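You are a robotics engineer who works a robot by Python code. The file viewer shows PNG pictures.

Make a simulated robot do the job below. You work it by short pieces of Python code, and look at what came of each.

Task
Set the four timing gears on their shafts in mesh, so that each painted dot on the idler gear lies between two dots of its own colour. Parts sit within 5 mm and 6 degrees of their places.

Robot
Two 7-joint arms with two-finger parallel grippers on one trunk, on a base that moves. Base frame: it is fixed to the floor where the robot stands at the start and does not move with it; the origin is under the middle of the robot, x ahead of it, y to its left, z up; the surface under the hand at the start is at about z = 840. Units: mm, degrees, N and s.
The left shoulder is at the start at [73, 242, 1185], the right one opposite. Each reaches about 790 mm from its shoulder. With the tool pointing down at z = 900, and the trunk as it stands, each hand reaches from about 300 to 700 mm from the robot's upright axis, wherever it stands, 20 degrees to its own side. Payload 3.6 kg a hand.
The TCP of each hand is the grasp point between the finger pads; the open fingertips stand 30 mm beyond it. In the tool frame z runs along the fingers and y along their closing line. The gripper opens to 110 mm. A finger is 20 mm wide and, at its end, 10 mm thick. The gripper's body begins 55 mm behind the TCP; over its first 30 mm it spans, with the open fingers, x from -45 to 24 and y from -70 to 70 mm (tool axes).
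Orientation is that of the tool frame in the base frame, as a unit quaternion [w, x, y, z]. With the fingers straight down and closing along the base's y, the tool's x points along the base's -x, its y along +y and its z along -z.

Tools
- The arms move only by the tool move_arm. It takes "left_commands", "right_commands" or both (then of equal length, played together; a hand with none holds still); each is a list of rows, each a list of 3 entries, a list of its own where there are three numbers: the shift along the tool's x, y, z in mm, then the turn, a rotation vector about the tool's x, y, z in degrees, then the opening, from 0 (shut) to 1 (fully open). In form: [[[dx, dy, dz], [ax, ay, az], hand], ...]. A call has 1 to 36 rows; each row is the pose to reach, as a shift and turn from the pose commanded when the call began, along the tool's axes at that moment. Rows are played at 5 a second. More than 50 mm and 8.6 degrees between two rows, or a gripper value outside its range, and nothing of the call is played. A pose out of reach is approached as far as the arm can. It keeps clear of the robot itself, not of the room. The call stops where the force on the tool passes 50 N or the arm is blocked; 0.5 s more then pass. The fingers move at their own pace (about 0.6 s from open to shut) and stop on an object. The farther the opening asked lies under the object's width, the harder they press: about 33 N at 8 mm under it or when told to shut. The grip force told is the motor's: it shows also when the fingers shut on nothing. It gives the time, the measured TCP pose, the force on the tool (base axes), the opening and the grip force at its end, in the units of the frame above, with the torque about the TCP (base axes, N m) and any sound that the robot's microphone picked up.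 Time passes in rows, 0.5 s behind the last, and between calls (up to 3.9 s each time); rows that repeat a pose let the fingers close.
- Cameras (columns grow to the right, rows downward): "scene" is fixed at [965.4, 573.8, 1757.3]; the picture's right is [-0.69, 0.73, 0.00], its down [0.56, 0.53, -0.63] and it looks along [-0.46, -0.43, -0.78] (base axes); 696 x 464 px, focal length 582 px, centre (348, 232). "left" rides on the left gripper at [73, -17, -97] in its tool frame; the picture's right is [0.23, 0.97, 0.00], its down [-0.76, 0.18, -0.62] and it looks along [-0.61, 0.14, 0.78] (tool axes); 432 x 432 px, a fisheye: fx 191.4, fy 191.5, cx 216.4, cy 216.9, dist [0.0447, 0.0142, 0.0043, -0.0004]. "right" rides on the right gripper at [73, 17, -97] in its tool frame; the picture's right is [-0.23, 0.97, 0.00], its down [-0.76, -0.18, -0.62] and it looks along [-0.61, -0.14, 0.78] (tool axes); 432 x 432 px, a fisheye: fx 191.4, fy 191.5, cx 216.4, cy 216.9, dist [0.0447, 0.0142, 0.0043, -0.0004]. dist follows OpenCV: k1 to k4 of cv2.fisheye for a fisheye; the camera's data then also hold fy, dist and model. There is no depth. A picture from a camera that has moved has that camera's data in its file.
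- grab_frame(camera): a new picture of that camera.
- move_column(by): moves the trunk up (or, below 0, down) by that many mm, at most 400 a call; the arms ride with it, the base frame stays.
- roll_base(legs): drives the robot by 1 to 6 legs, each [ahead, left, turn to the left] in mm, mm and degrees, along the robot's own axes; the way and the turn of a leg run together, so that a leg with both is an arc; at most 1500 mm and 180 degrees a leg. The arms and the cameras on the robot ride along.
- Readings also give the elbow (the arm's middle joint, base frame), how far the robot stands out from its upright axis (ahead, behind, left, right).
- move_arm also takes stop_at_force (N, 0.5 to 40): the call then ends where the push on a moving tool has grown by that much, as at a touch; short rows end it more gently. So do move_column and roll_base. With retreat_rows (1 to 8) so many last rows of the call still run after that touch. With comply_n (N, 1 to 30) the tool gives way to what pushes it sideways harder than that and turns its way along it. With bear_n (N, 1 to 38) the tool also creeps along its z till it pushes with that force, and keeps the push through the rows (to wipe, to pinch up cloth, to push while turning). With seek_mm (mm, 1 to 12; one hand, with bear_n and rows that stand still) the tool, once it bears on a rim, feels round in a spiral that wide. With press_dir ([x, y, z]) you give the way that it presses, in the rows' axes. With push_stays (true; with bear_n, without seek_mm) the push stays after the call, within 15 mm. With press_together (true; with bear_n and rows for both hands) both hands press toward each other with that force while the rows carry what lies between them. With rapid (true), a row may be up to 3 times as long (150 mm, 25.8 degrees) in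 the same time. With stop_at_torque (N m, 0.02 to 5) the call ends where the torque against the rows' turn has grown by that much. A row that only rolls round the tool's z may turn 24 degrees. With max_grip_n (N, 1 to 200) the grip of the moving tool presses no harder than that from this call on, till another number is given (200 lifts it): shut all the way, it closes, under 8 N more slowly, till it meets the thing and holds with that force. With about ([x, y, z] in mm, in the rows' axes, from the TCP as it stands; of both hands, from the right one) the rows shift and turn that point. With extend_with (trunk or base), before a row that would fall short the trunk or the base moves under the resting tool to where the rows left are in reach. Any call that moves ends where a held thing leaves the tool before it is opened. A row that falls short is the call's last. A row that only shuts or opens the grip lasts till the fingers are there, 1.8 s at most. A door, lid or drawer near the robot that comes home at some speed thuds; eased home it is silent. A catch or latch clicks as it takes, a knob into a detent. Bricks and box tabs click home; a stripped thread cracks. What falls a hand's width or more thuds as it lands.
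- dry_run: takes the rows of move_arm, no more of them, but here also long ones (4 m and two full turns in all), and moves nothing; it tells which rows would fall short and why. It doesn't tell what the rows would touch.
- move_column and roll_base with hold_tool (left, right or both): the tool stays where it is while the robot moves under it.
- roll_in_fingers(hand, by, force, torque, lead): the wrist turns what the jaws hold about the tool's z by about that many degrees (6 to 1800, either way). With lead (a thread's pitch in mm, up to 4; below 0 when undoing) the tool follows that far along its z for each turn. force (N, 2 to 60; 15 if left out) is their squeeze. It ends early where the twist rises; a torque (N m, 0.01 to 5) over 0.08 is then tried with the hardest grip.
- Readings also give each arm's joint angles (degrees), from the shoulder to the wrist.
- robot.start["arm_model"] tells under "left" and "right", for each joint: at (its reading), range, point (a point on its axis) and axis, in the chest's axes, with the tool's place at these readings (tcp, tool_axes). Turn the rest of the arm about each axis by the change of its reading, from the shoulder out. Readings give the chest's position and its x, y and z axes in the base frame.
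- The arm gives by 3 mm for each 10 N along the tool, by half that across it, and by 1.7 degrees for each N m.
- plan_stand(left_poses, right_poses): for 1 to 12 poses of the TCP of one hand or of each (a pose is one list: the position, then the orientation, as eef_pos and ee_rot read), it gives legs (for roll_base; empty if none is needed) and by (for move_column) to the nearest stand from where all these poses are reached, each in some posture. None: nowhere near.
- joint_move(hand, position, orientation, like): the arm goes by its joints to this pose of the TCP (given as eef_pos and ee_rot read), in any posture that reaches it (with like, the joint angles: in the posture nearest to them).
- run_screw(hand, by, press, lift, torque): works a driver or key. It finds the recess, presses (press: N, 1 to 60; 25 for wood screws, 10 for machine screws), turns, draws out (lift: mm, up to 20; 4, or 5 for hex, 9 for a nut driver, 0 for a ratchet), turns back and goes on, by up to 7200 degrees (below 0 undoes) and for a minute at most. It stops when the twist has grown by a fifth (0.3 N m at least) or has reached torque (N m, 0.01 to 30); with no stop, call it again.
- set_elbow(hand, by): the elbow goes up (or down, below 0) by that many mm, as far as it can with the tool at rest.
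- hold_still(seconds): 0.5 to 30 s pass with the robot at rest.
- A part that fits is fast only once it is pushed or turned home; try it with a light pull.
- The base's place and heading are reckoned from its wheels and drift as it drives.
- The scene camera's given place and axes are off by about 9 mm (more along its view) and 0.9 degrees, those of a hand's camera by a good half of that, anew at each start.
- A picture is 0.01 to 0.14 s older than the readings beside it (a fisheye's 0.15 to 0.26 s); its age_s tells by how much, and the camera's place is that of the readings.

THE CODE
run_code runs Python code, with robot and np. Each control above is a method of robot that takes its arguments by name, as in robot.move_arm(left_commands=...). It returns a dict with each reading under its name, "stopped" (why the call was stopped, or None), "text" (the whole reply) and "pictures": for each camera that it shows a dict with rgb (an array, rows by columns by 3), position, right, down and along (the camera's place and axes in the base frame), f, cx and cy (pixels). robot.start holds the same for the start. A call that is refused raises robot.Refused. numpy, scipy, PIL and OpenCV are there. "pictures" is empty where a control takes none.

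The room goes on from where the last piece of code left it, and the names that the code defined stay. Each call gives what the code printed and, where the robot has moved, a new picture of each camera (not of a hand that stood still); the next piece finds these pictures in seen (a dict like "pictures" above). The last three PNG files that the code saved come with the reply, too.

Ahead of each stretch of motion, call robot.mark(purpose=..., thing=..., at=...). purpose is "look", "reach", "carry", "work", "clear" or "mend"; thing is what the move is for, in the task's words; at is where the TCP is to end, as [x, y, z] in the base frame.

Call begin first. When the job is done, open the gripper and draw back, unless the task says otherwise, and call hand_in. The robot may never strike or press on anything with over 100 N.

Request:
begin()

```text
The code runs in /workdir/runs/start0.
t: 0.0
left_eef_pos: [413.5, 162.2, 1208.3]
left_ee_rot: [0.002, -0.001, 1.0, -0.001]
left_wrist_force: [-0.8, -0.2, 0.9]
left_torque: [0.07, -0.01, 0.01]
left_finger_gap: 110.1
left_grasp_force: 0.0
left_joint angles: [141.2, 38.2, -103.8, 106.0, 163.9, -115.7, 103.7]
left_elbow: [270.7, 411.2, 1359.7]
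right_eef_pos: [396.2, -110.9, 1184.9]
right_ee_rot: [0.0, 0.0, 1.0, 0.0]
right_wrist_force: [-0.3, 0.2, 0.1]
right_torque: [0.0, 0.03, 0.04]
right_finger_gap: 110.0
right_grasp_force: 0.1
right_joint angles: [135.6, 32.0, -98.2, 108.8, -92.9, 111.7, -141.4]
right_elbow: [295.5, -381.7, 1354.1]
trunk travel left (down, up): [-301.0, 462.0]
robot x, y, heading: [-0.4, -1.5, -0.1]
stands out: [467.0, 279.0, 481.0, 445.0]
chest position: [53.5, 1.0, 1188.8]
chest axes: [[0.9892, 0.0, -0.1468], [0.0, 1.0, 0.0], [0.1468, 0.0, 0.9892]]
at 0 s; pictures: scene, right, left
```

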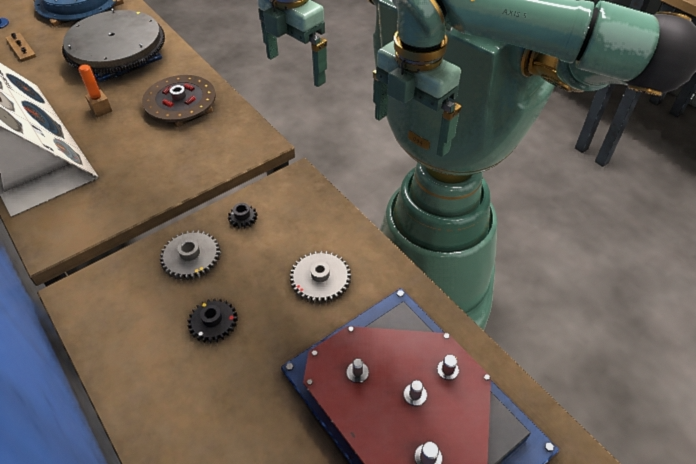

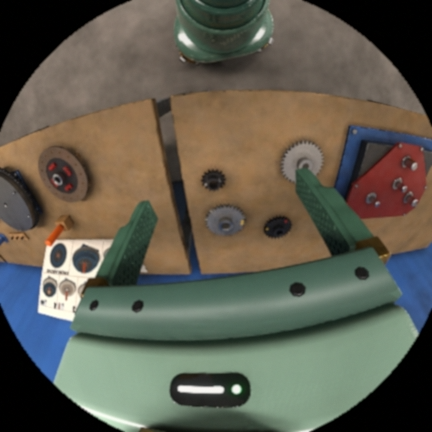

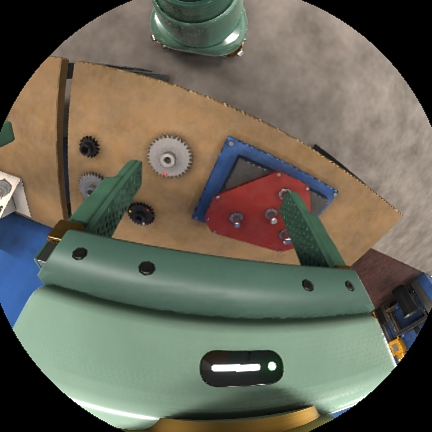

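```python
from PIL import Image
import cv2, json
S=robot.start
print(S.keys())
for k,v in S['pictures'].items():
    print(k,{a:(b if a!='rgb' else b.shape) for a,b in v.items()})
print(S['arm_model'])
def crop(pic,box,sc,name):
    im=Image.fromarray(pic['rgb']).crop(box)
    im=im.resize((im.width*sc,im.height*sc),Image.BICUBIC); im.save(name)
P=S['pictures']
crop(P['scene'],(140,190,370,360),5,'a.png')
crop(P['scene'],(270,280,570,464),4,'b.png')
crop(P['left'],(60,110,350,270),4,'c.png')
```

```text
dict_keys(['stopped', 'text', 't', 'left_eef_pos', 'left_ee_rot', 'left_wrist_force', 'left_torque', 'left_finger_gap', 'left_grasp_force', 'left_joint angles', 'left_elbow', 'right_eef_pos', 'right_ee_rot', 'right_wrist_force', 'right_torque', 'right_finger_gap', 'right_grasp_force', 'right_joint angles', 'right_elbow', 'trunk travel left (down, up)', 'robot x, y, heading', 'stands out', 'chest position', 'chest axes', 'pictures', 'arm_model'])
scene {'position': array([ 965.4,  573.8, 1757.3]), 'right': array([-0.6879,  0.7258,  0.    ]), 'down': array([ 0.5628,  0.5333, -0.6316]), 'along': array([-0.4584, -0.4344, -0.7753]), 'f': 581.6, 'cx': 348.0, 'cy': 232.0, 'age_s': 0.106, 'rgb': (464, 696, 3)}
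right {'position': array([ 322.6,  -93.5, 1280.2]), 'right': array([0.2271, 0.9739, 0.0014]), 'down': array([ 0.7623, -0.1787,  0.6221]), 'along': array([ 0.6061, -0.1402, -0.7829]), 'f': 191.4, 'cx': 216.4, 'cy': 216.9, 'fy': 191.5, 'dist': array([ 0.0447,  0.0142,  0.0043, -0.0004]), 'model': 'fisheye', 'age_s': 0.229, 'rgb': (432, 432, 3)}
left {'position': array([ 339.5,  145.8, 1305. ]), 'right': array([-2.275e-01,  9.738e-01, -7.000e-04]), 'down': array([0.7605, 0.1782, 0.6244]), 'along': array([ 0.6081,  0.1415, -0.7811]), 'f': 191.4, 'cx': 216.4, 'cy': 216.9, 'fy': 191.5, 'dist': array([ 0.0447,  0.0142,  0.0043, -0.0004]), 'model': 'fisheye', 'age_s': 0.208, 'rgb': (432, 432, 3)}
{'left': {'at': [141.23, 38.18, -103.75, 106.01, 163.86, -115.73, 103.7], 'range': [[-66.0, 170.0], [-23.0, 147.0], [-147.0, 147.0], [2.0, 144.0], [-164.0, 164.0], [-164.0, 164.0], [-172.0, 172.0]], 'point': [[19.7, 173.7, 0.1], [19.7, 241.7, 0.1], [65.7, 299.6, 57.5], [189.6, 412.3, 200.7], [245.1, 340.1, 233.1], [324.1, 163.0, 260.1], [332.3, 163.0, 205.8]], 'axis': [[0.0, -1.0, 0.0], [-0.7798, 0.0, 0.626], [-0.492, -0.6182, -0.613], [0.6655, 0.1869, -0.7226], [-0.4038, 0.9044, -0.1379], [-0.9066, 0.2046, 0.3691], [-0.1489, 0.0011, 0.9889]], 'slides': [False, False, False, False, False, False, False], 'tcp': [352.4, 162.8, 72.3], 'tool_axes': [[-0.9889, -0.0012, -0.1489], [-0.001, 1.0, -0.0012], [0.1489, -0.0011, -0.9889]]}, 'right': {'at': [135.65, 31.95, -98.2, 108.8, -92.91, 111.7, -141.42], 'range': [[-66.0, 170.0], [-23.0, 147.0], [-147.0, 147.0], [2.0, 144.0], [-164.0, 164.0], [-164.0, 164.0], [-172.0, 172.0]], 'point': [[19.7, -173.7, 0.1], [19.7, -241.7, 0.1], [75.2, -291.3, 56.9], [218.3, -382.4, 197.4], [262.3, -300.1, 222.7], [311.7, -111.0, 235.4], [319.8, -111.0, 181.0]],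 'axis': [[0.0, -1.0, 0.0], [0.7152, 0.0, -0.6989], [0.593, -0.5293, 0.6068], [-0.6551, 0.121, 0.7458], [0.2521, 0.9655, 0.0647], [-0.4611, 0.6769, -0.5738], [0.1465, 0.0001, -0.9892]], 'slides': [False, False, False, False, False, False, False], 'tcp': [339.5, -111.0, 47.5], 'tool_axes': [[-0.9892, -0.0002, -0.1465], [-0.0002, 1.0, 0.0001], [0.1465, 0.0001, -0.9892]]}}
at 0 s; pictures: a.png, b.png, c.png
```

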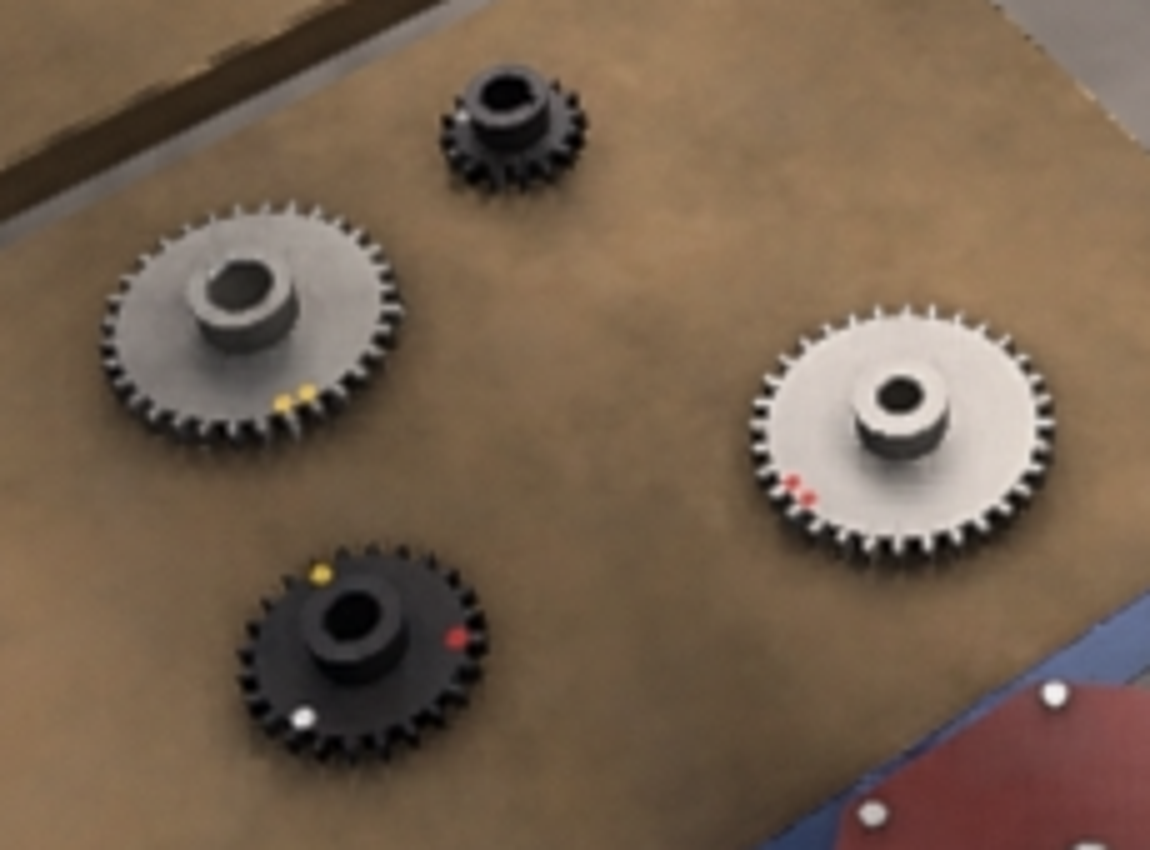

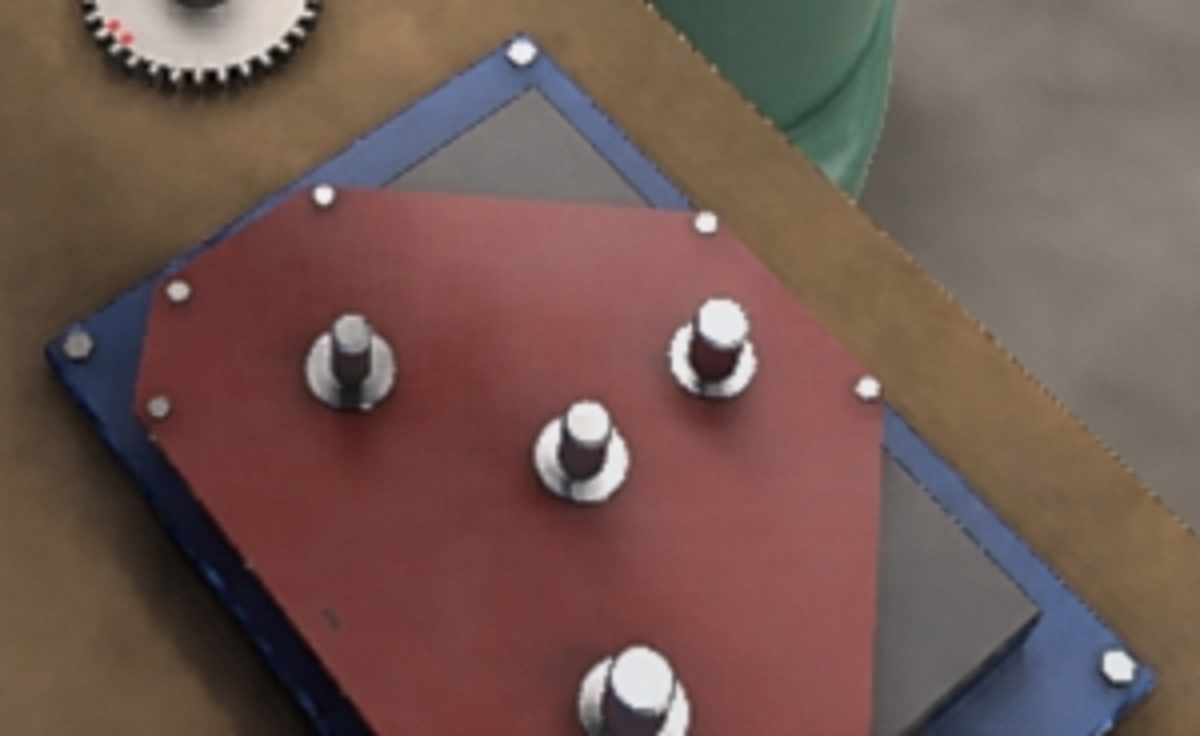

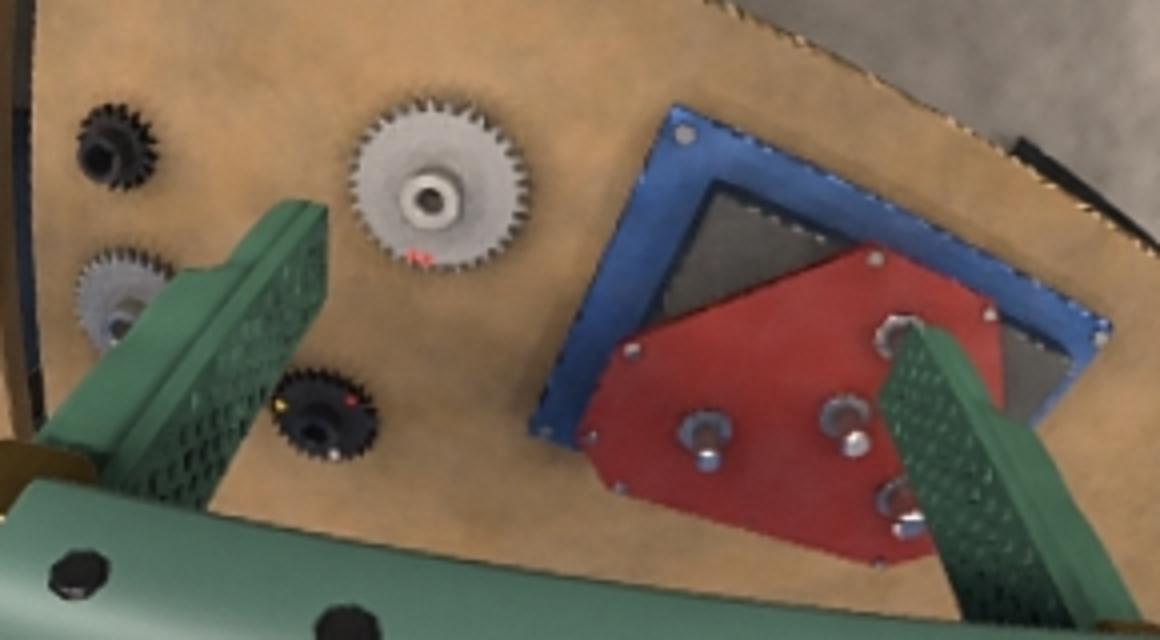

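```python
from scipy.optimize import least_squares
from scipy.spatial.transform import Rotation as Rot
def Rcam(p):
    M=np.stack([p['right'],p['down'],p['along']],1)
    U,_,Vt=np.linalg.svd(M); return U@Vt
def proj(p,X):
    X=np.asarray(X,float); Y=(X-p['position'])@Rcam(p)
    if p.get('model')=='fisheye':
        r=np.hypot(Y[...,0],Y[...,1])+1e-12; th=np.arctan2(r,Y[...,2]); k=p['dist']
        td=th*(1+k[0]*th**2+k[1]*th**4+k[2]*th**6+k[3]*th**8)
        return np.stack([p['cx']+p['f']*td*Y[...,0]/r,p['cy']+p['fy']*td*Y[...,1]/r],-1)
    return np.stack([p['cx']+p['f']*Y[...,0]/Y[...,2],p['cy']+p['f']*Y[...,1]/Y[...,2]],-1)
def ray(p,uv):
    uv=np.asarray(uv,float)
    if p.get('model')=='fisheye':
        a=(uv[...,0]-p['cx'])/p['f']; b=(uv[...,1]-p['cy'])/p['fy']; td=np.hypot(a,b)+1e-12; th=td.copy(); k=p['dist']
        for _ in range(20): th=td/(1+k[0]*th**2+k[1]*th**4+k[2]*th**6+k[3]*th**8)
        d=np.stack([np.sin(th)*a/td,np.sin(th)*b/td,np.cos(th)],-1)
    else:
        d=np.stack([(uv[...,0]-p['cx'])/p['f'],(uv[...,1]-p['cy'])/p['f'],np.ones_like(uv[...,0])],-1)
    d=d@Rcam(p).T
    return d/np.linalg.norm(d,axis=-1,keepdims=True)
def onz(p,uv,z):
    d=ray(p,uv); t=(z-p['position'][2])/d[...,2]
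    return p['position']+d*t[...,None]
def tri(obs):
    A=np.zeros((3,3));b=np.zeros(3)
    for p,uv in obs:
        d=ray(p,uv);M=np.eye(3)-np.outer(d,d);A+=M;b+=M@p['position']
    X=np.linalg.solve(A,b)
    return X,[np.round(proj(p,X)-uv,1) for p,uv in obs]
def top(p,c,half,z,sc=8,name=None,gain=1,gam=1):
    # image: up=+x, left=+y
    n=int(2*half*sc); g=(np.arange(n)+.5)/sc-half
    X=np.stack([c[0]-g[:,None]+0*g[None,:],c[1]-g[None,:]+0*g[:,None],np.full((n,n),float(z))],-1)
    uv=proj(p,X).astype(np.float32)
    im=cv2.remap(p['rgb'],uv[...,0]-OFF,uv[...,1]-OFF,cv2.INTER_CUBIC)
    im=np.clip(255*(im/255.*gain)**gam,0,255).astype(np.uint8)
    if name: Image.fromarray(im).save(name)
    return im
OFF=0.5
def crop(pic,box,sc,name=None,gam=1):
    im=Image.fromarray((255*(pic['rgb']/255.)**gam).astype(np.uint8)).crop(box)
    im=im.resize((im.width*sc,im.height*sc),Image.BICUBIC)
    if name: im.save(name)
    return np.array(im)
crop(P['right'],(190,120,432,250),5,'a.png',0.7)
crop(P['scene'],(220,195,265,235),20,'b.png',0.5)
sc_=lambda u,v:(140+u/5,190+v/5)
sb=lambda u,v:(270+u/4,280+v/4)
lc=lambda u,v:(60+u/4,110+v/4)
for n,a,b in [('red',sc_(900,395),lc(430,200)),('idler',sc_(352,613),lc(316,432)),('small',sc_(507,93),lc(98,158)),('yel',sc_(240,285),lc(122,326)),
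  ('sA',sb(351,332),lc(709,458)),('sI',sb(588,421),lc(855,442)),('sY',sb(641,677),lc(910,522)),('bolt',sb(521,52),lc(684,134)),('bolt2',sb(1118,667),lc(1101,340)),('bolt3',sb(323,195),lc(632,350)),('bolt4',sb(706,222),lc(876,259)),('bolt5',sb(868,388),lc(991,315))]:
    print(n,tri([(P['scene'],a),(P['left'],b)]))
```

```text
red (array([534.91737421,  76.53637442, 850.86343268]), [array([-5.8, -3.1]), array([ 4.8, -1.4])])
idler (array([739.44731946,   3.54211278, 857.62363479]), [array([-5.7, -4.7]), array([ 4. , -1.3])])
small (array([ 536.61180699, -152.01326839,  858.80899846]), [array([-5. , -5.9]), array([ 5.8, -1.1])])
yel (array([ 672.7897331 , -153.91060659,  854.70362851]), [array([-5.3, -6.3]), array([ 5. , -1.3])])
sA (array([653.33245064, 286.57536667, 911.37000899]), [array([-5.9, -1.6]), array([ 3.4, -1. ])])
sI (array([618.27868679, 380.45600989, 910.98035052]), [array([-5.3, -0.6]), array([ 2.9, -0.8])])
sY (array([681.63397399, 456.84024079, 912.31826192]), [array([-5.5, -0.5]), array([ 2.5, -0.6])])
bolt (array([464.42413455, 221.59582512, 833.85832876]), [array([-5.1, -0.9]), array([ 3.8, -1.2])])
bolt2 (array([525.41207585, 582.88059815, 840.31977681]), [array([-3.6,  0.5]), array([ 1.6, -0.4])])
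bolt3 (array([601.63155389, 221.58179135, 877.06734087]), [array([-5.9, -1.9]), array([ 3.9, -1.2])])
bolt4 (array([499.60238943, 353.16247128, 876.61270345]), [array([-4.6, -0.1]), array([ 2.9, -0.8])])
bolt5 (array([515.65117126, 448.8347703 , 878.50913647]), [array([-4. ,  0.3]), array([ 2.2, -0.6])])
at 0 s; pictures: a.png, b.png
```

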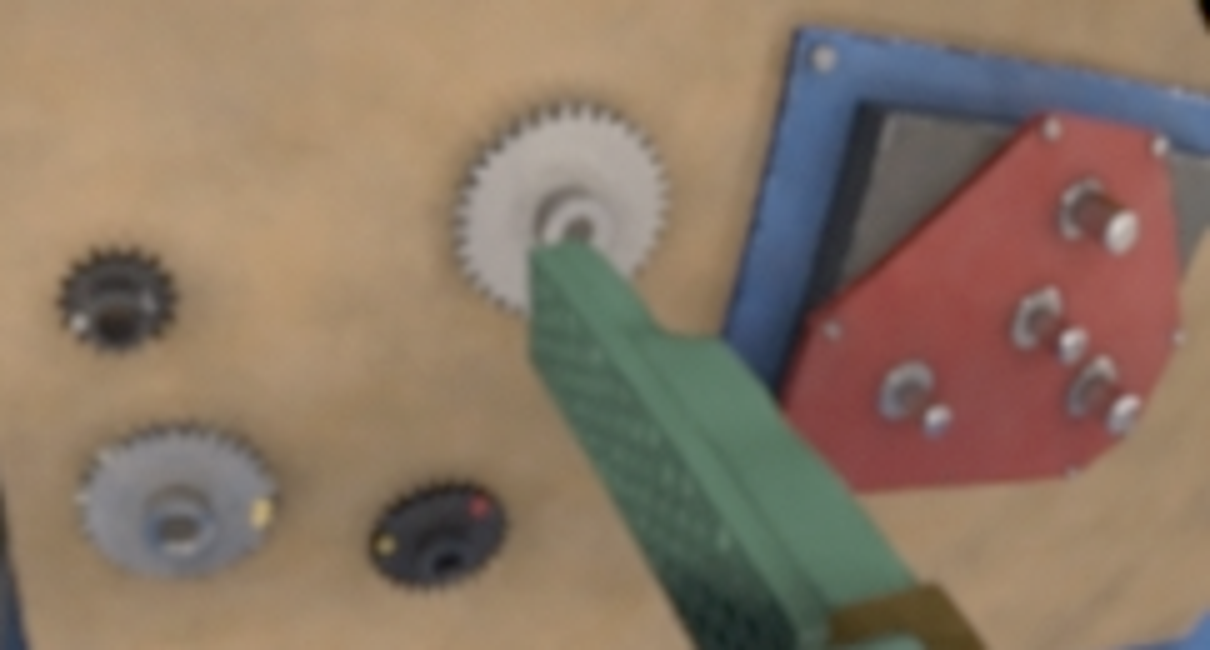

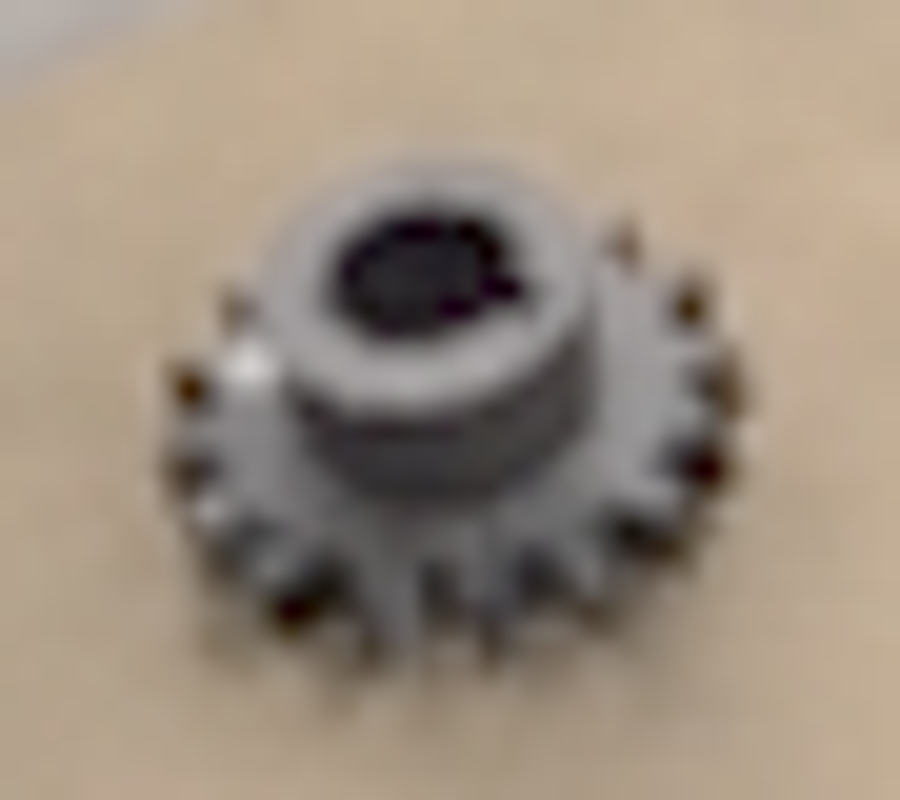

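```python
def avg(cam,n=8):
    ps=[robot.grab_frame(camera=cam)['pictures'][cam] for _ in range(n)]
    p=dict(ps[-1]); p['rgb']=np.mean([q['rgb'].astype(float) for q in ps],0).round().astype(np.uint8)
    p['sd']=np.std([q['rgb'].astype(float) for q in ps],0).mean()
    return p
A0={c:avg(c) for c in ['scene','left','right']}
print({c:(A0[c]['sd'],A0[c]['position']) for c in A0})
s=A0['scene']
ims=[crop(s,(int(u)-18,int(v)-22,int(u)+18,int(v)+18),16,gam=0.8) for u,v in [(358,372),(416,393),(448,368),(428,452)]]
Image.fromarray(np.vstack([np.hstack(ims[:2]),np.hstack(ims[2:])])).save('a.png')
ims=[crop(s,(int(u)-34,int(v)-30,int(u)+34,int(v)+30),10,gam=g) for u,v,g in [(190,255,1),(242,215,.55),(212,320,.55),(320,277,1)]]
Image.fromarray(np.vstack([np.hstack(ims[:2]),np.hstack(ims[2:])])).save('b.png')
crop(A0['left'],(220,175,310,255),12,'c.png',0.8);
```

```text
{'scene': (np.float64(0.6899915287969601), array([ 965.4,  573.8, 1757.3])), 'left': (np.float64(4.590336746443972), array([ 339.5,  145.8, 1305. ])), 'right': (np.float64(7.126019365679957), array([ 322.6,  -93.5, 1280.2]))}
at 0 s; pictures: a.png, b.png, c.png
```

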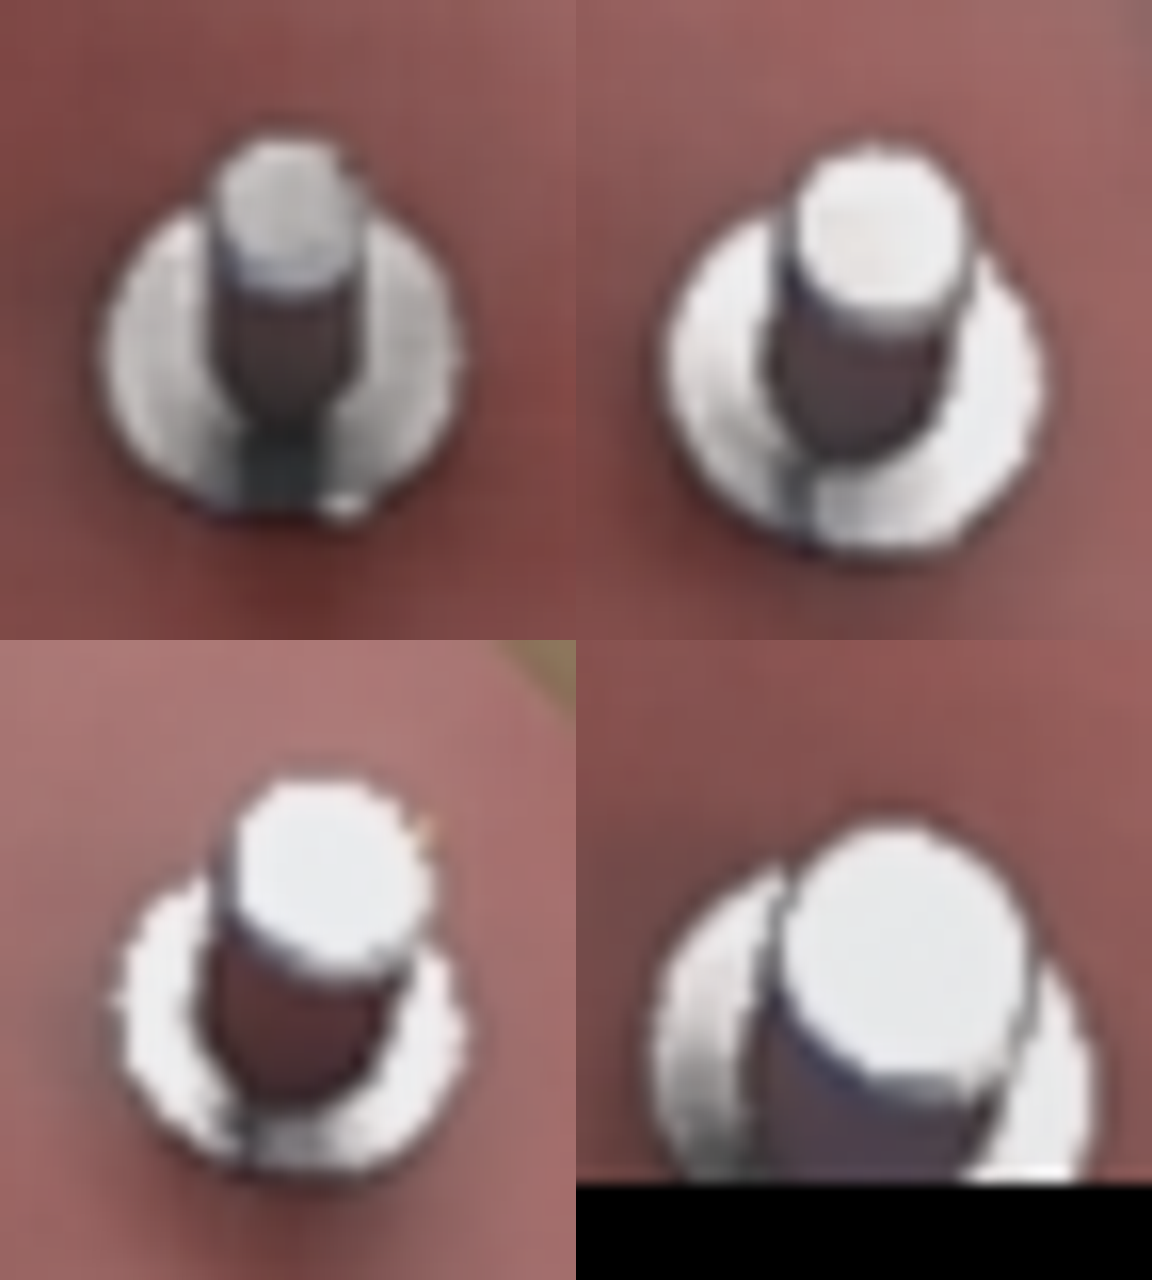

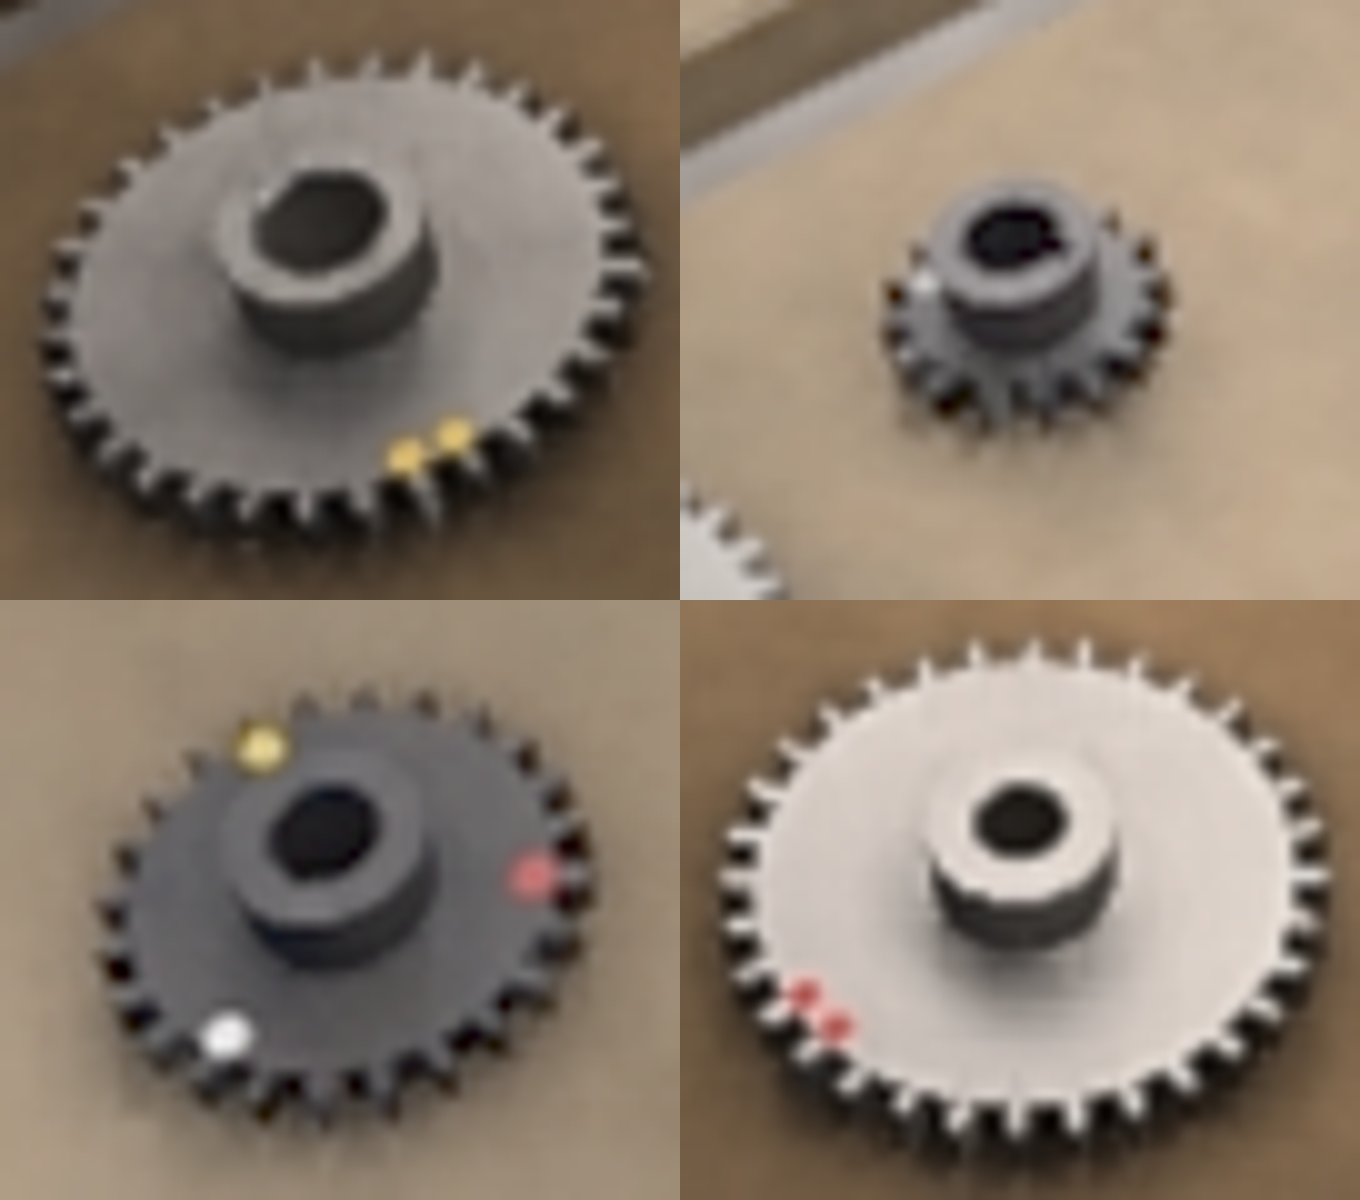

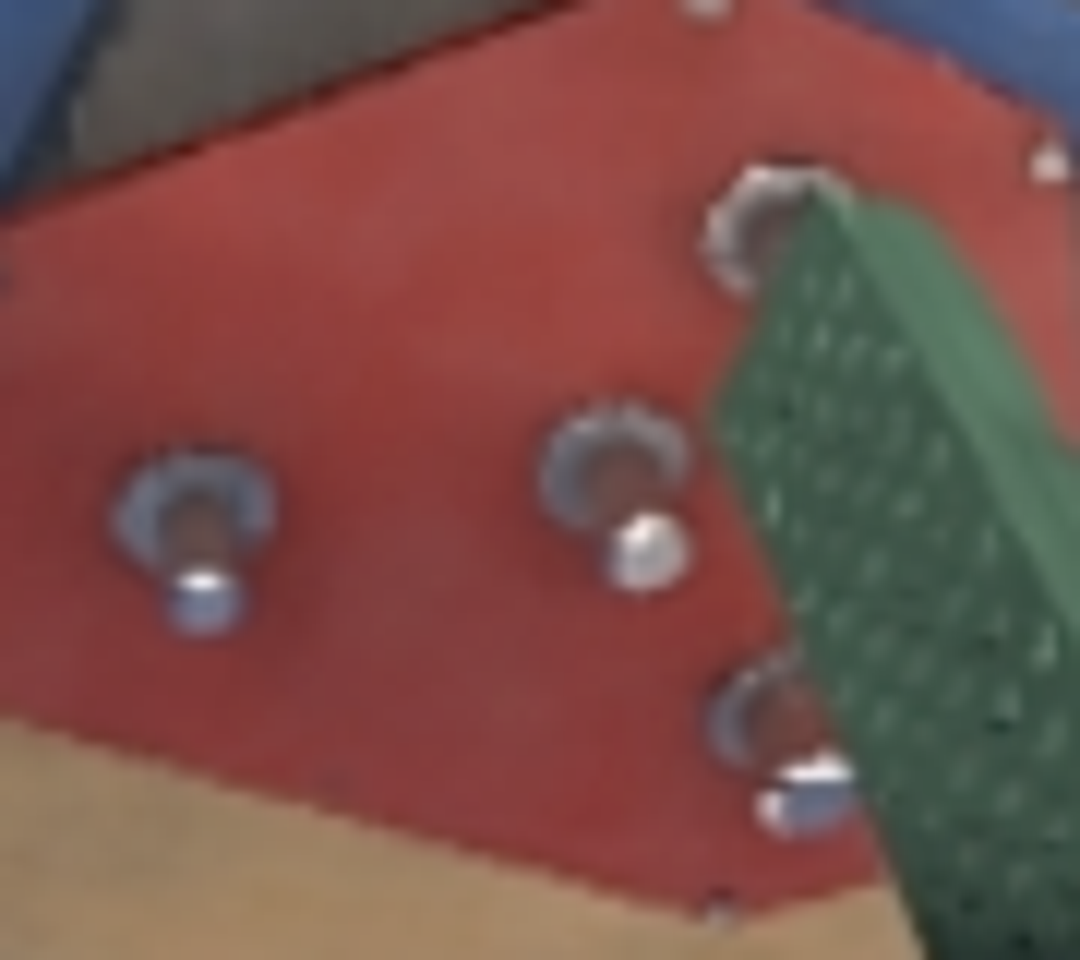

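```python
rc=lambda u,v:(190+u/5,120+v/5)
obs={
'red':dict(scene=sc_(900,395),left=lc(430,200),right=rc(578,231)),
'idler':dict(scene=sc_(352,613),left=lc(316,432),right=rc(446,558)),
'small':dict(scene=sc_(507,93),left=lc(98,158),right=rc(117,325)),
'yel':dict(scene=sc_(240,285),left=lc(122,326),right=rc(178,533)),
'sR':dict(scene=sb(351,332),left=(220+205/12,175+603/12),right=rc(937,419)),
'sI':dict(scene=sb(588,421),left=(220+648/12,175+553/12),right=rc(1072,343)),
'sY':dict(scene=sb(641,677),left=(220+808/12,175+795/12),right=rc(1125,411)),
'sW':dict(scene=sb(723,322),right=rc(1121,231)),
'b1':dict(scene=sb(521,52),left=lc(684,134),right=rc(823,57)),
'b2':dict(scene=sb(1118,667),left=lc(1101,340)),
'b3':dict(scene=sb(323,195),left=lc(632,350),right=rc(832,329)),
'b4':dict(scene=sb(706,222),left=lc(876,259),right=rc(1052,128)),
'b5':dict(scene=sb(868,388),left=lc(991,315),right=rc(1161,146)),
'b6':dict(scene=sb(178,291),left=lc(590,437)),
'b7':dict(scene=sb(158,407),left=lc(620,488)),
'b8':dict(scene=sb(78,346),left=lc(545,432)),
'iy':dict(scene=sc_(321,574),left=lc(280,406),right=rc(386,545)),
'ir':dict(scene=sc_(457,638),left=lc(351,400),right=rc(480,506)),
'iw':dict(scene=sc_(303,718),left=lc(333,454)),
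'yy':dict(scene=sc_(295,399),right=rc(261,514)),
'rr':dict(scene=sc_(800,490),left=lc(419,258)),
'cR':dict(scene=sb(351,368),left=(220+197/12,175+517/12),right=rc(906,392)),
'cI':dict(scene=sb(582,458),left=(220+615/12,175+473/12),right=rc(1037,319)),
}
def adj(p,x):
    q=dict(p); R=Rot.from_rotvec(np.radians(x[3:6])).as_matrix()
    q['position']=p['position']+x[:3]
    for k in ['right','down','along']: q[k]=R@p[k]
    return q
cams=['scene','left','right']; names=list(obs)
X0=np.array([tri([(A0[c],uv) for c,uv in obs[n].items()])[0] for n in names])
def res(x):
    C={c:adj(A0[c],x[6*i:6*i+6]) for i,c in enumerate(cams)}
    X=x[18:].reshape(-1,3); r=[]
    for j,n in enumerate(names):
        for c,uv in obs[n].items(): r+=list((proj(C[c],X[j])-uv)/0.3)
    r+=list(x[:6]/[6,6,6,.55,.55,.55])+list(x[6:12]/[3,3,3,.35,.35,.35])+list(x[12:18]/[3,3,3,.35,.35,.35])
    z=dict(zip(names,X[:,2]))
    for g in [['red','idler','small','yel'],['sR','sI','sY','sW'],['b3','b4','b5','b6','b7'],['b1','b2','b8'],['iy','ir','iw','yy','rr'],['cR','cI']]:
        zz=np.array([z[k] for k in g]); r+=list((zz-zz.mean())/1.0)
    return np.array(r)
o=least_squares(res,np.r_[np.zeros(18),X0.ravel()],loss='soft_l1')
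print(o.cost,np.round(o.x[:18].reshape(3,6),2))
X=dict(zip(names,o.x[18:].reshape(-1,3)))
for n in names: print(n,X[n].round(1))
C0={c:adj(A0[c],o.x[6*i:6*i+6]) for i,c in enumerate(cams)}
for k in ['sR','sY','sW']:
    d=X[k]-X['sI']; print(k,np.hypot(*d[:2]),np.degrees(np.arctan2(d[1],d[0])))
for k in ['ir','iy','iw']:
    d=X[k]-X['idler']; print(k,np.hypot(*d[:2]),np.degrees(np.arctan2(d[1],d[0])))
zf=np.mean([X[k][2] for k in ['iy','ir','iw','yy','rr']])
ims=[top(C0['scene'],X[k],70,zf,5,gam=g) for k,g in [('yel',1),('small',.55),('idler',.55),('red',1)]]
Image.fromarray(np.vstack([np.hstack(ims[:2]),np.hstack(ims[2:])])).save('a.png')
```

```text
21.27392067872489 [[-2.88 -4.58  7.27 -0.89  0.06  0.28]
 [ 2.39  2.05 -0.11  0.27 -0.07  0.24]
 [-1.34 -0.81 -1.12 -0.36 -0.1  -0.19]]
red [534.2  73.4 873.3]
idler [ 7.370e+02 -7.000e-01  8.732e+02]
small [ 538.4 -154.9  874.2]
yel [ 674.6 -153.5  873.6]
sR [648.9 278.2 929.7]
sI [613.7 369.7 929.6]
sY [676.1 445.1 929.5]
sW [545.2 381.5 929.5]
b1 [464.7 214.  860.5]
b2 [522.7 565.6 860.1]
b3 [598.5 214.7 898.1]
b4 [497.6 341.3 898.9]
b5 [513.2 434.6 899.2]
b6 [672.9 202.8 898.6]
b7 [714.3 234.  898.8]
b8 [707.3 174.2 860. ]
iy [730.7 -33.7 856.8]
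ir [713.2  24.6 856.6]
iw [771.9  10.3 856.6]
yy [ 688.3 -105.6  856.4]
rr [583.5  68.  856.8]
cR [649.5 278.7 899.9]
cI [615.1 370.3 899.5]
sR 97.93862694419747 -68.94628447560733
sY 97.8799260366108 50.43685059401458
sW 69.59395828167354 170.20872809158172
ir 34.754836112209944 133.3088362842279
iy 33.56974169446024 -100.94471890578639
iw 36.57927461034596 17.405704949527486
at 0 s; pictures: a.png
```

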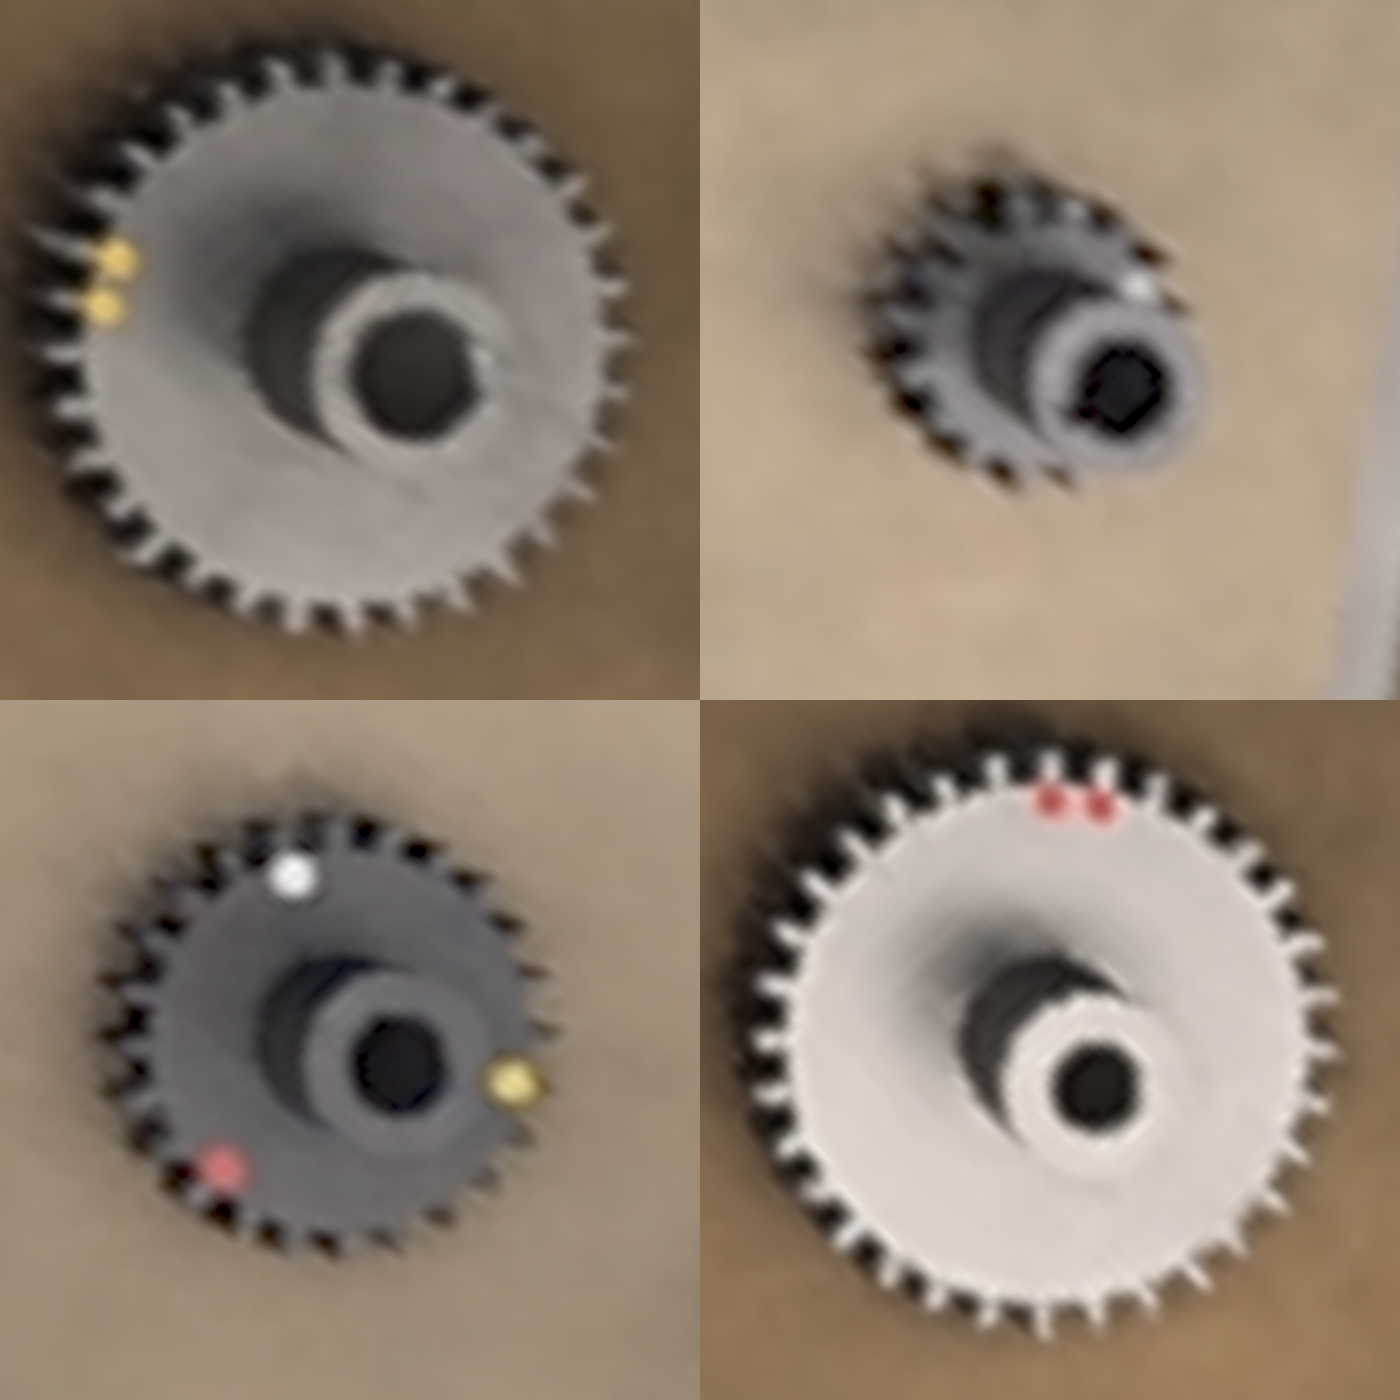

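```python
s=C0['scene']
for uv in [(303,159),(450,302),(610,464),(40,290),(120,464),(295,152)]:
    print(uv,onz(s,uv,842).round())
crop(A0['left'],(100,0,330,110),5,'a.png',0.7); crop(A0['right'],(120,0,350,110),5,'b.png',0.7)
def Rtool(psi): return Rot.from_euler('z',psi,degrees=True).as_matrix()@np.diag([-1.,1,-1])
def quat(R):
    q=Rot.from_matrix(R).as_quat(); return [q[3],q[0],q[1],q[2]]
def pose(p,psi): return [float(a) for a in list(p)+quat(Rtool(psi))]
L=[pose([538,-155,888],-63),pose([545,381,945],-10),pose([737,0,888],-150),pose([614,370,945],5),pose([534,73,888],-140),pose([649,278,945],-23),pose([675,-153,888],-106),pose([676,445,945],50),
 pose([737,0,980],-150),pose([675,-153,980],-106),pose([676,445,1000],50)]
r=robot.plan_stand(left_poses=L); print(r['text'])
for uv in [(175,47),(272,42),(222,63)]: print(onz(C0['right'],uv,100).round(),onz(C0['right'],uv,250).round())
for uv in [(157,42),(242,50),(198,56)]: print(onz(C0['left'],uv,100).round(),onz(C0['left'],uv,250).round())
```

```text
(303, 159) [ 326. -197.  842.]
(450, 302) [406. 287. 842.]
(610, 464) [473. 647. 842.]
(40, 290) [ 923. -300.  842.]
(120, 464) [996.  97. 842.]
(295, 152) [ 322. -228.  842.]
legs: [[75.0, 0.0, 0.0], [0.0, 0.0, -30.0]]
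by: -100.0
[  53. -264.  100.] [  87. -243.  250.]
[138. 250. 100.] [161. 206. 250.]
[208. -42. 100.] [222. -48. 250.]
[ 160. -226.  100.] [ 183. -179.  250.]
[114. 242. 100.] [142. 230. 250.]
[204.  16. 100.] [222.  32. 250.]
at 0 s; pictures: scene, a.png, b.png
```

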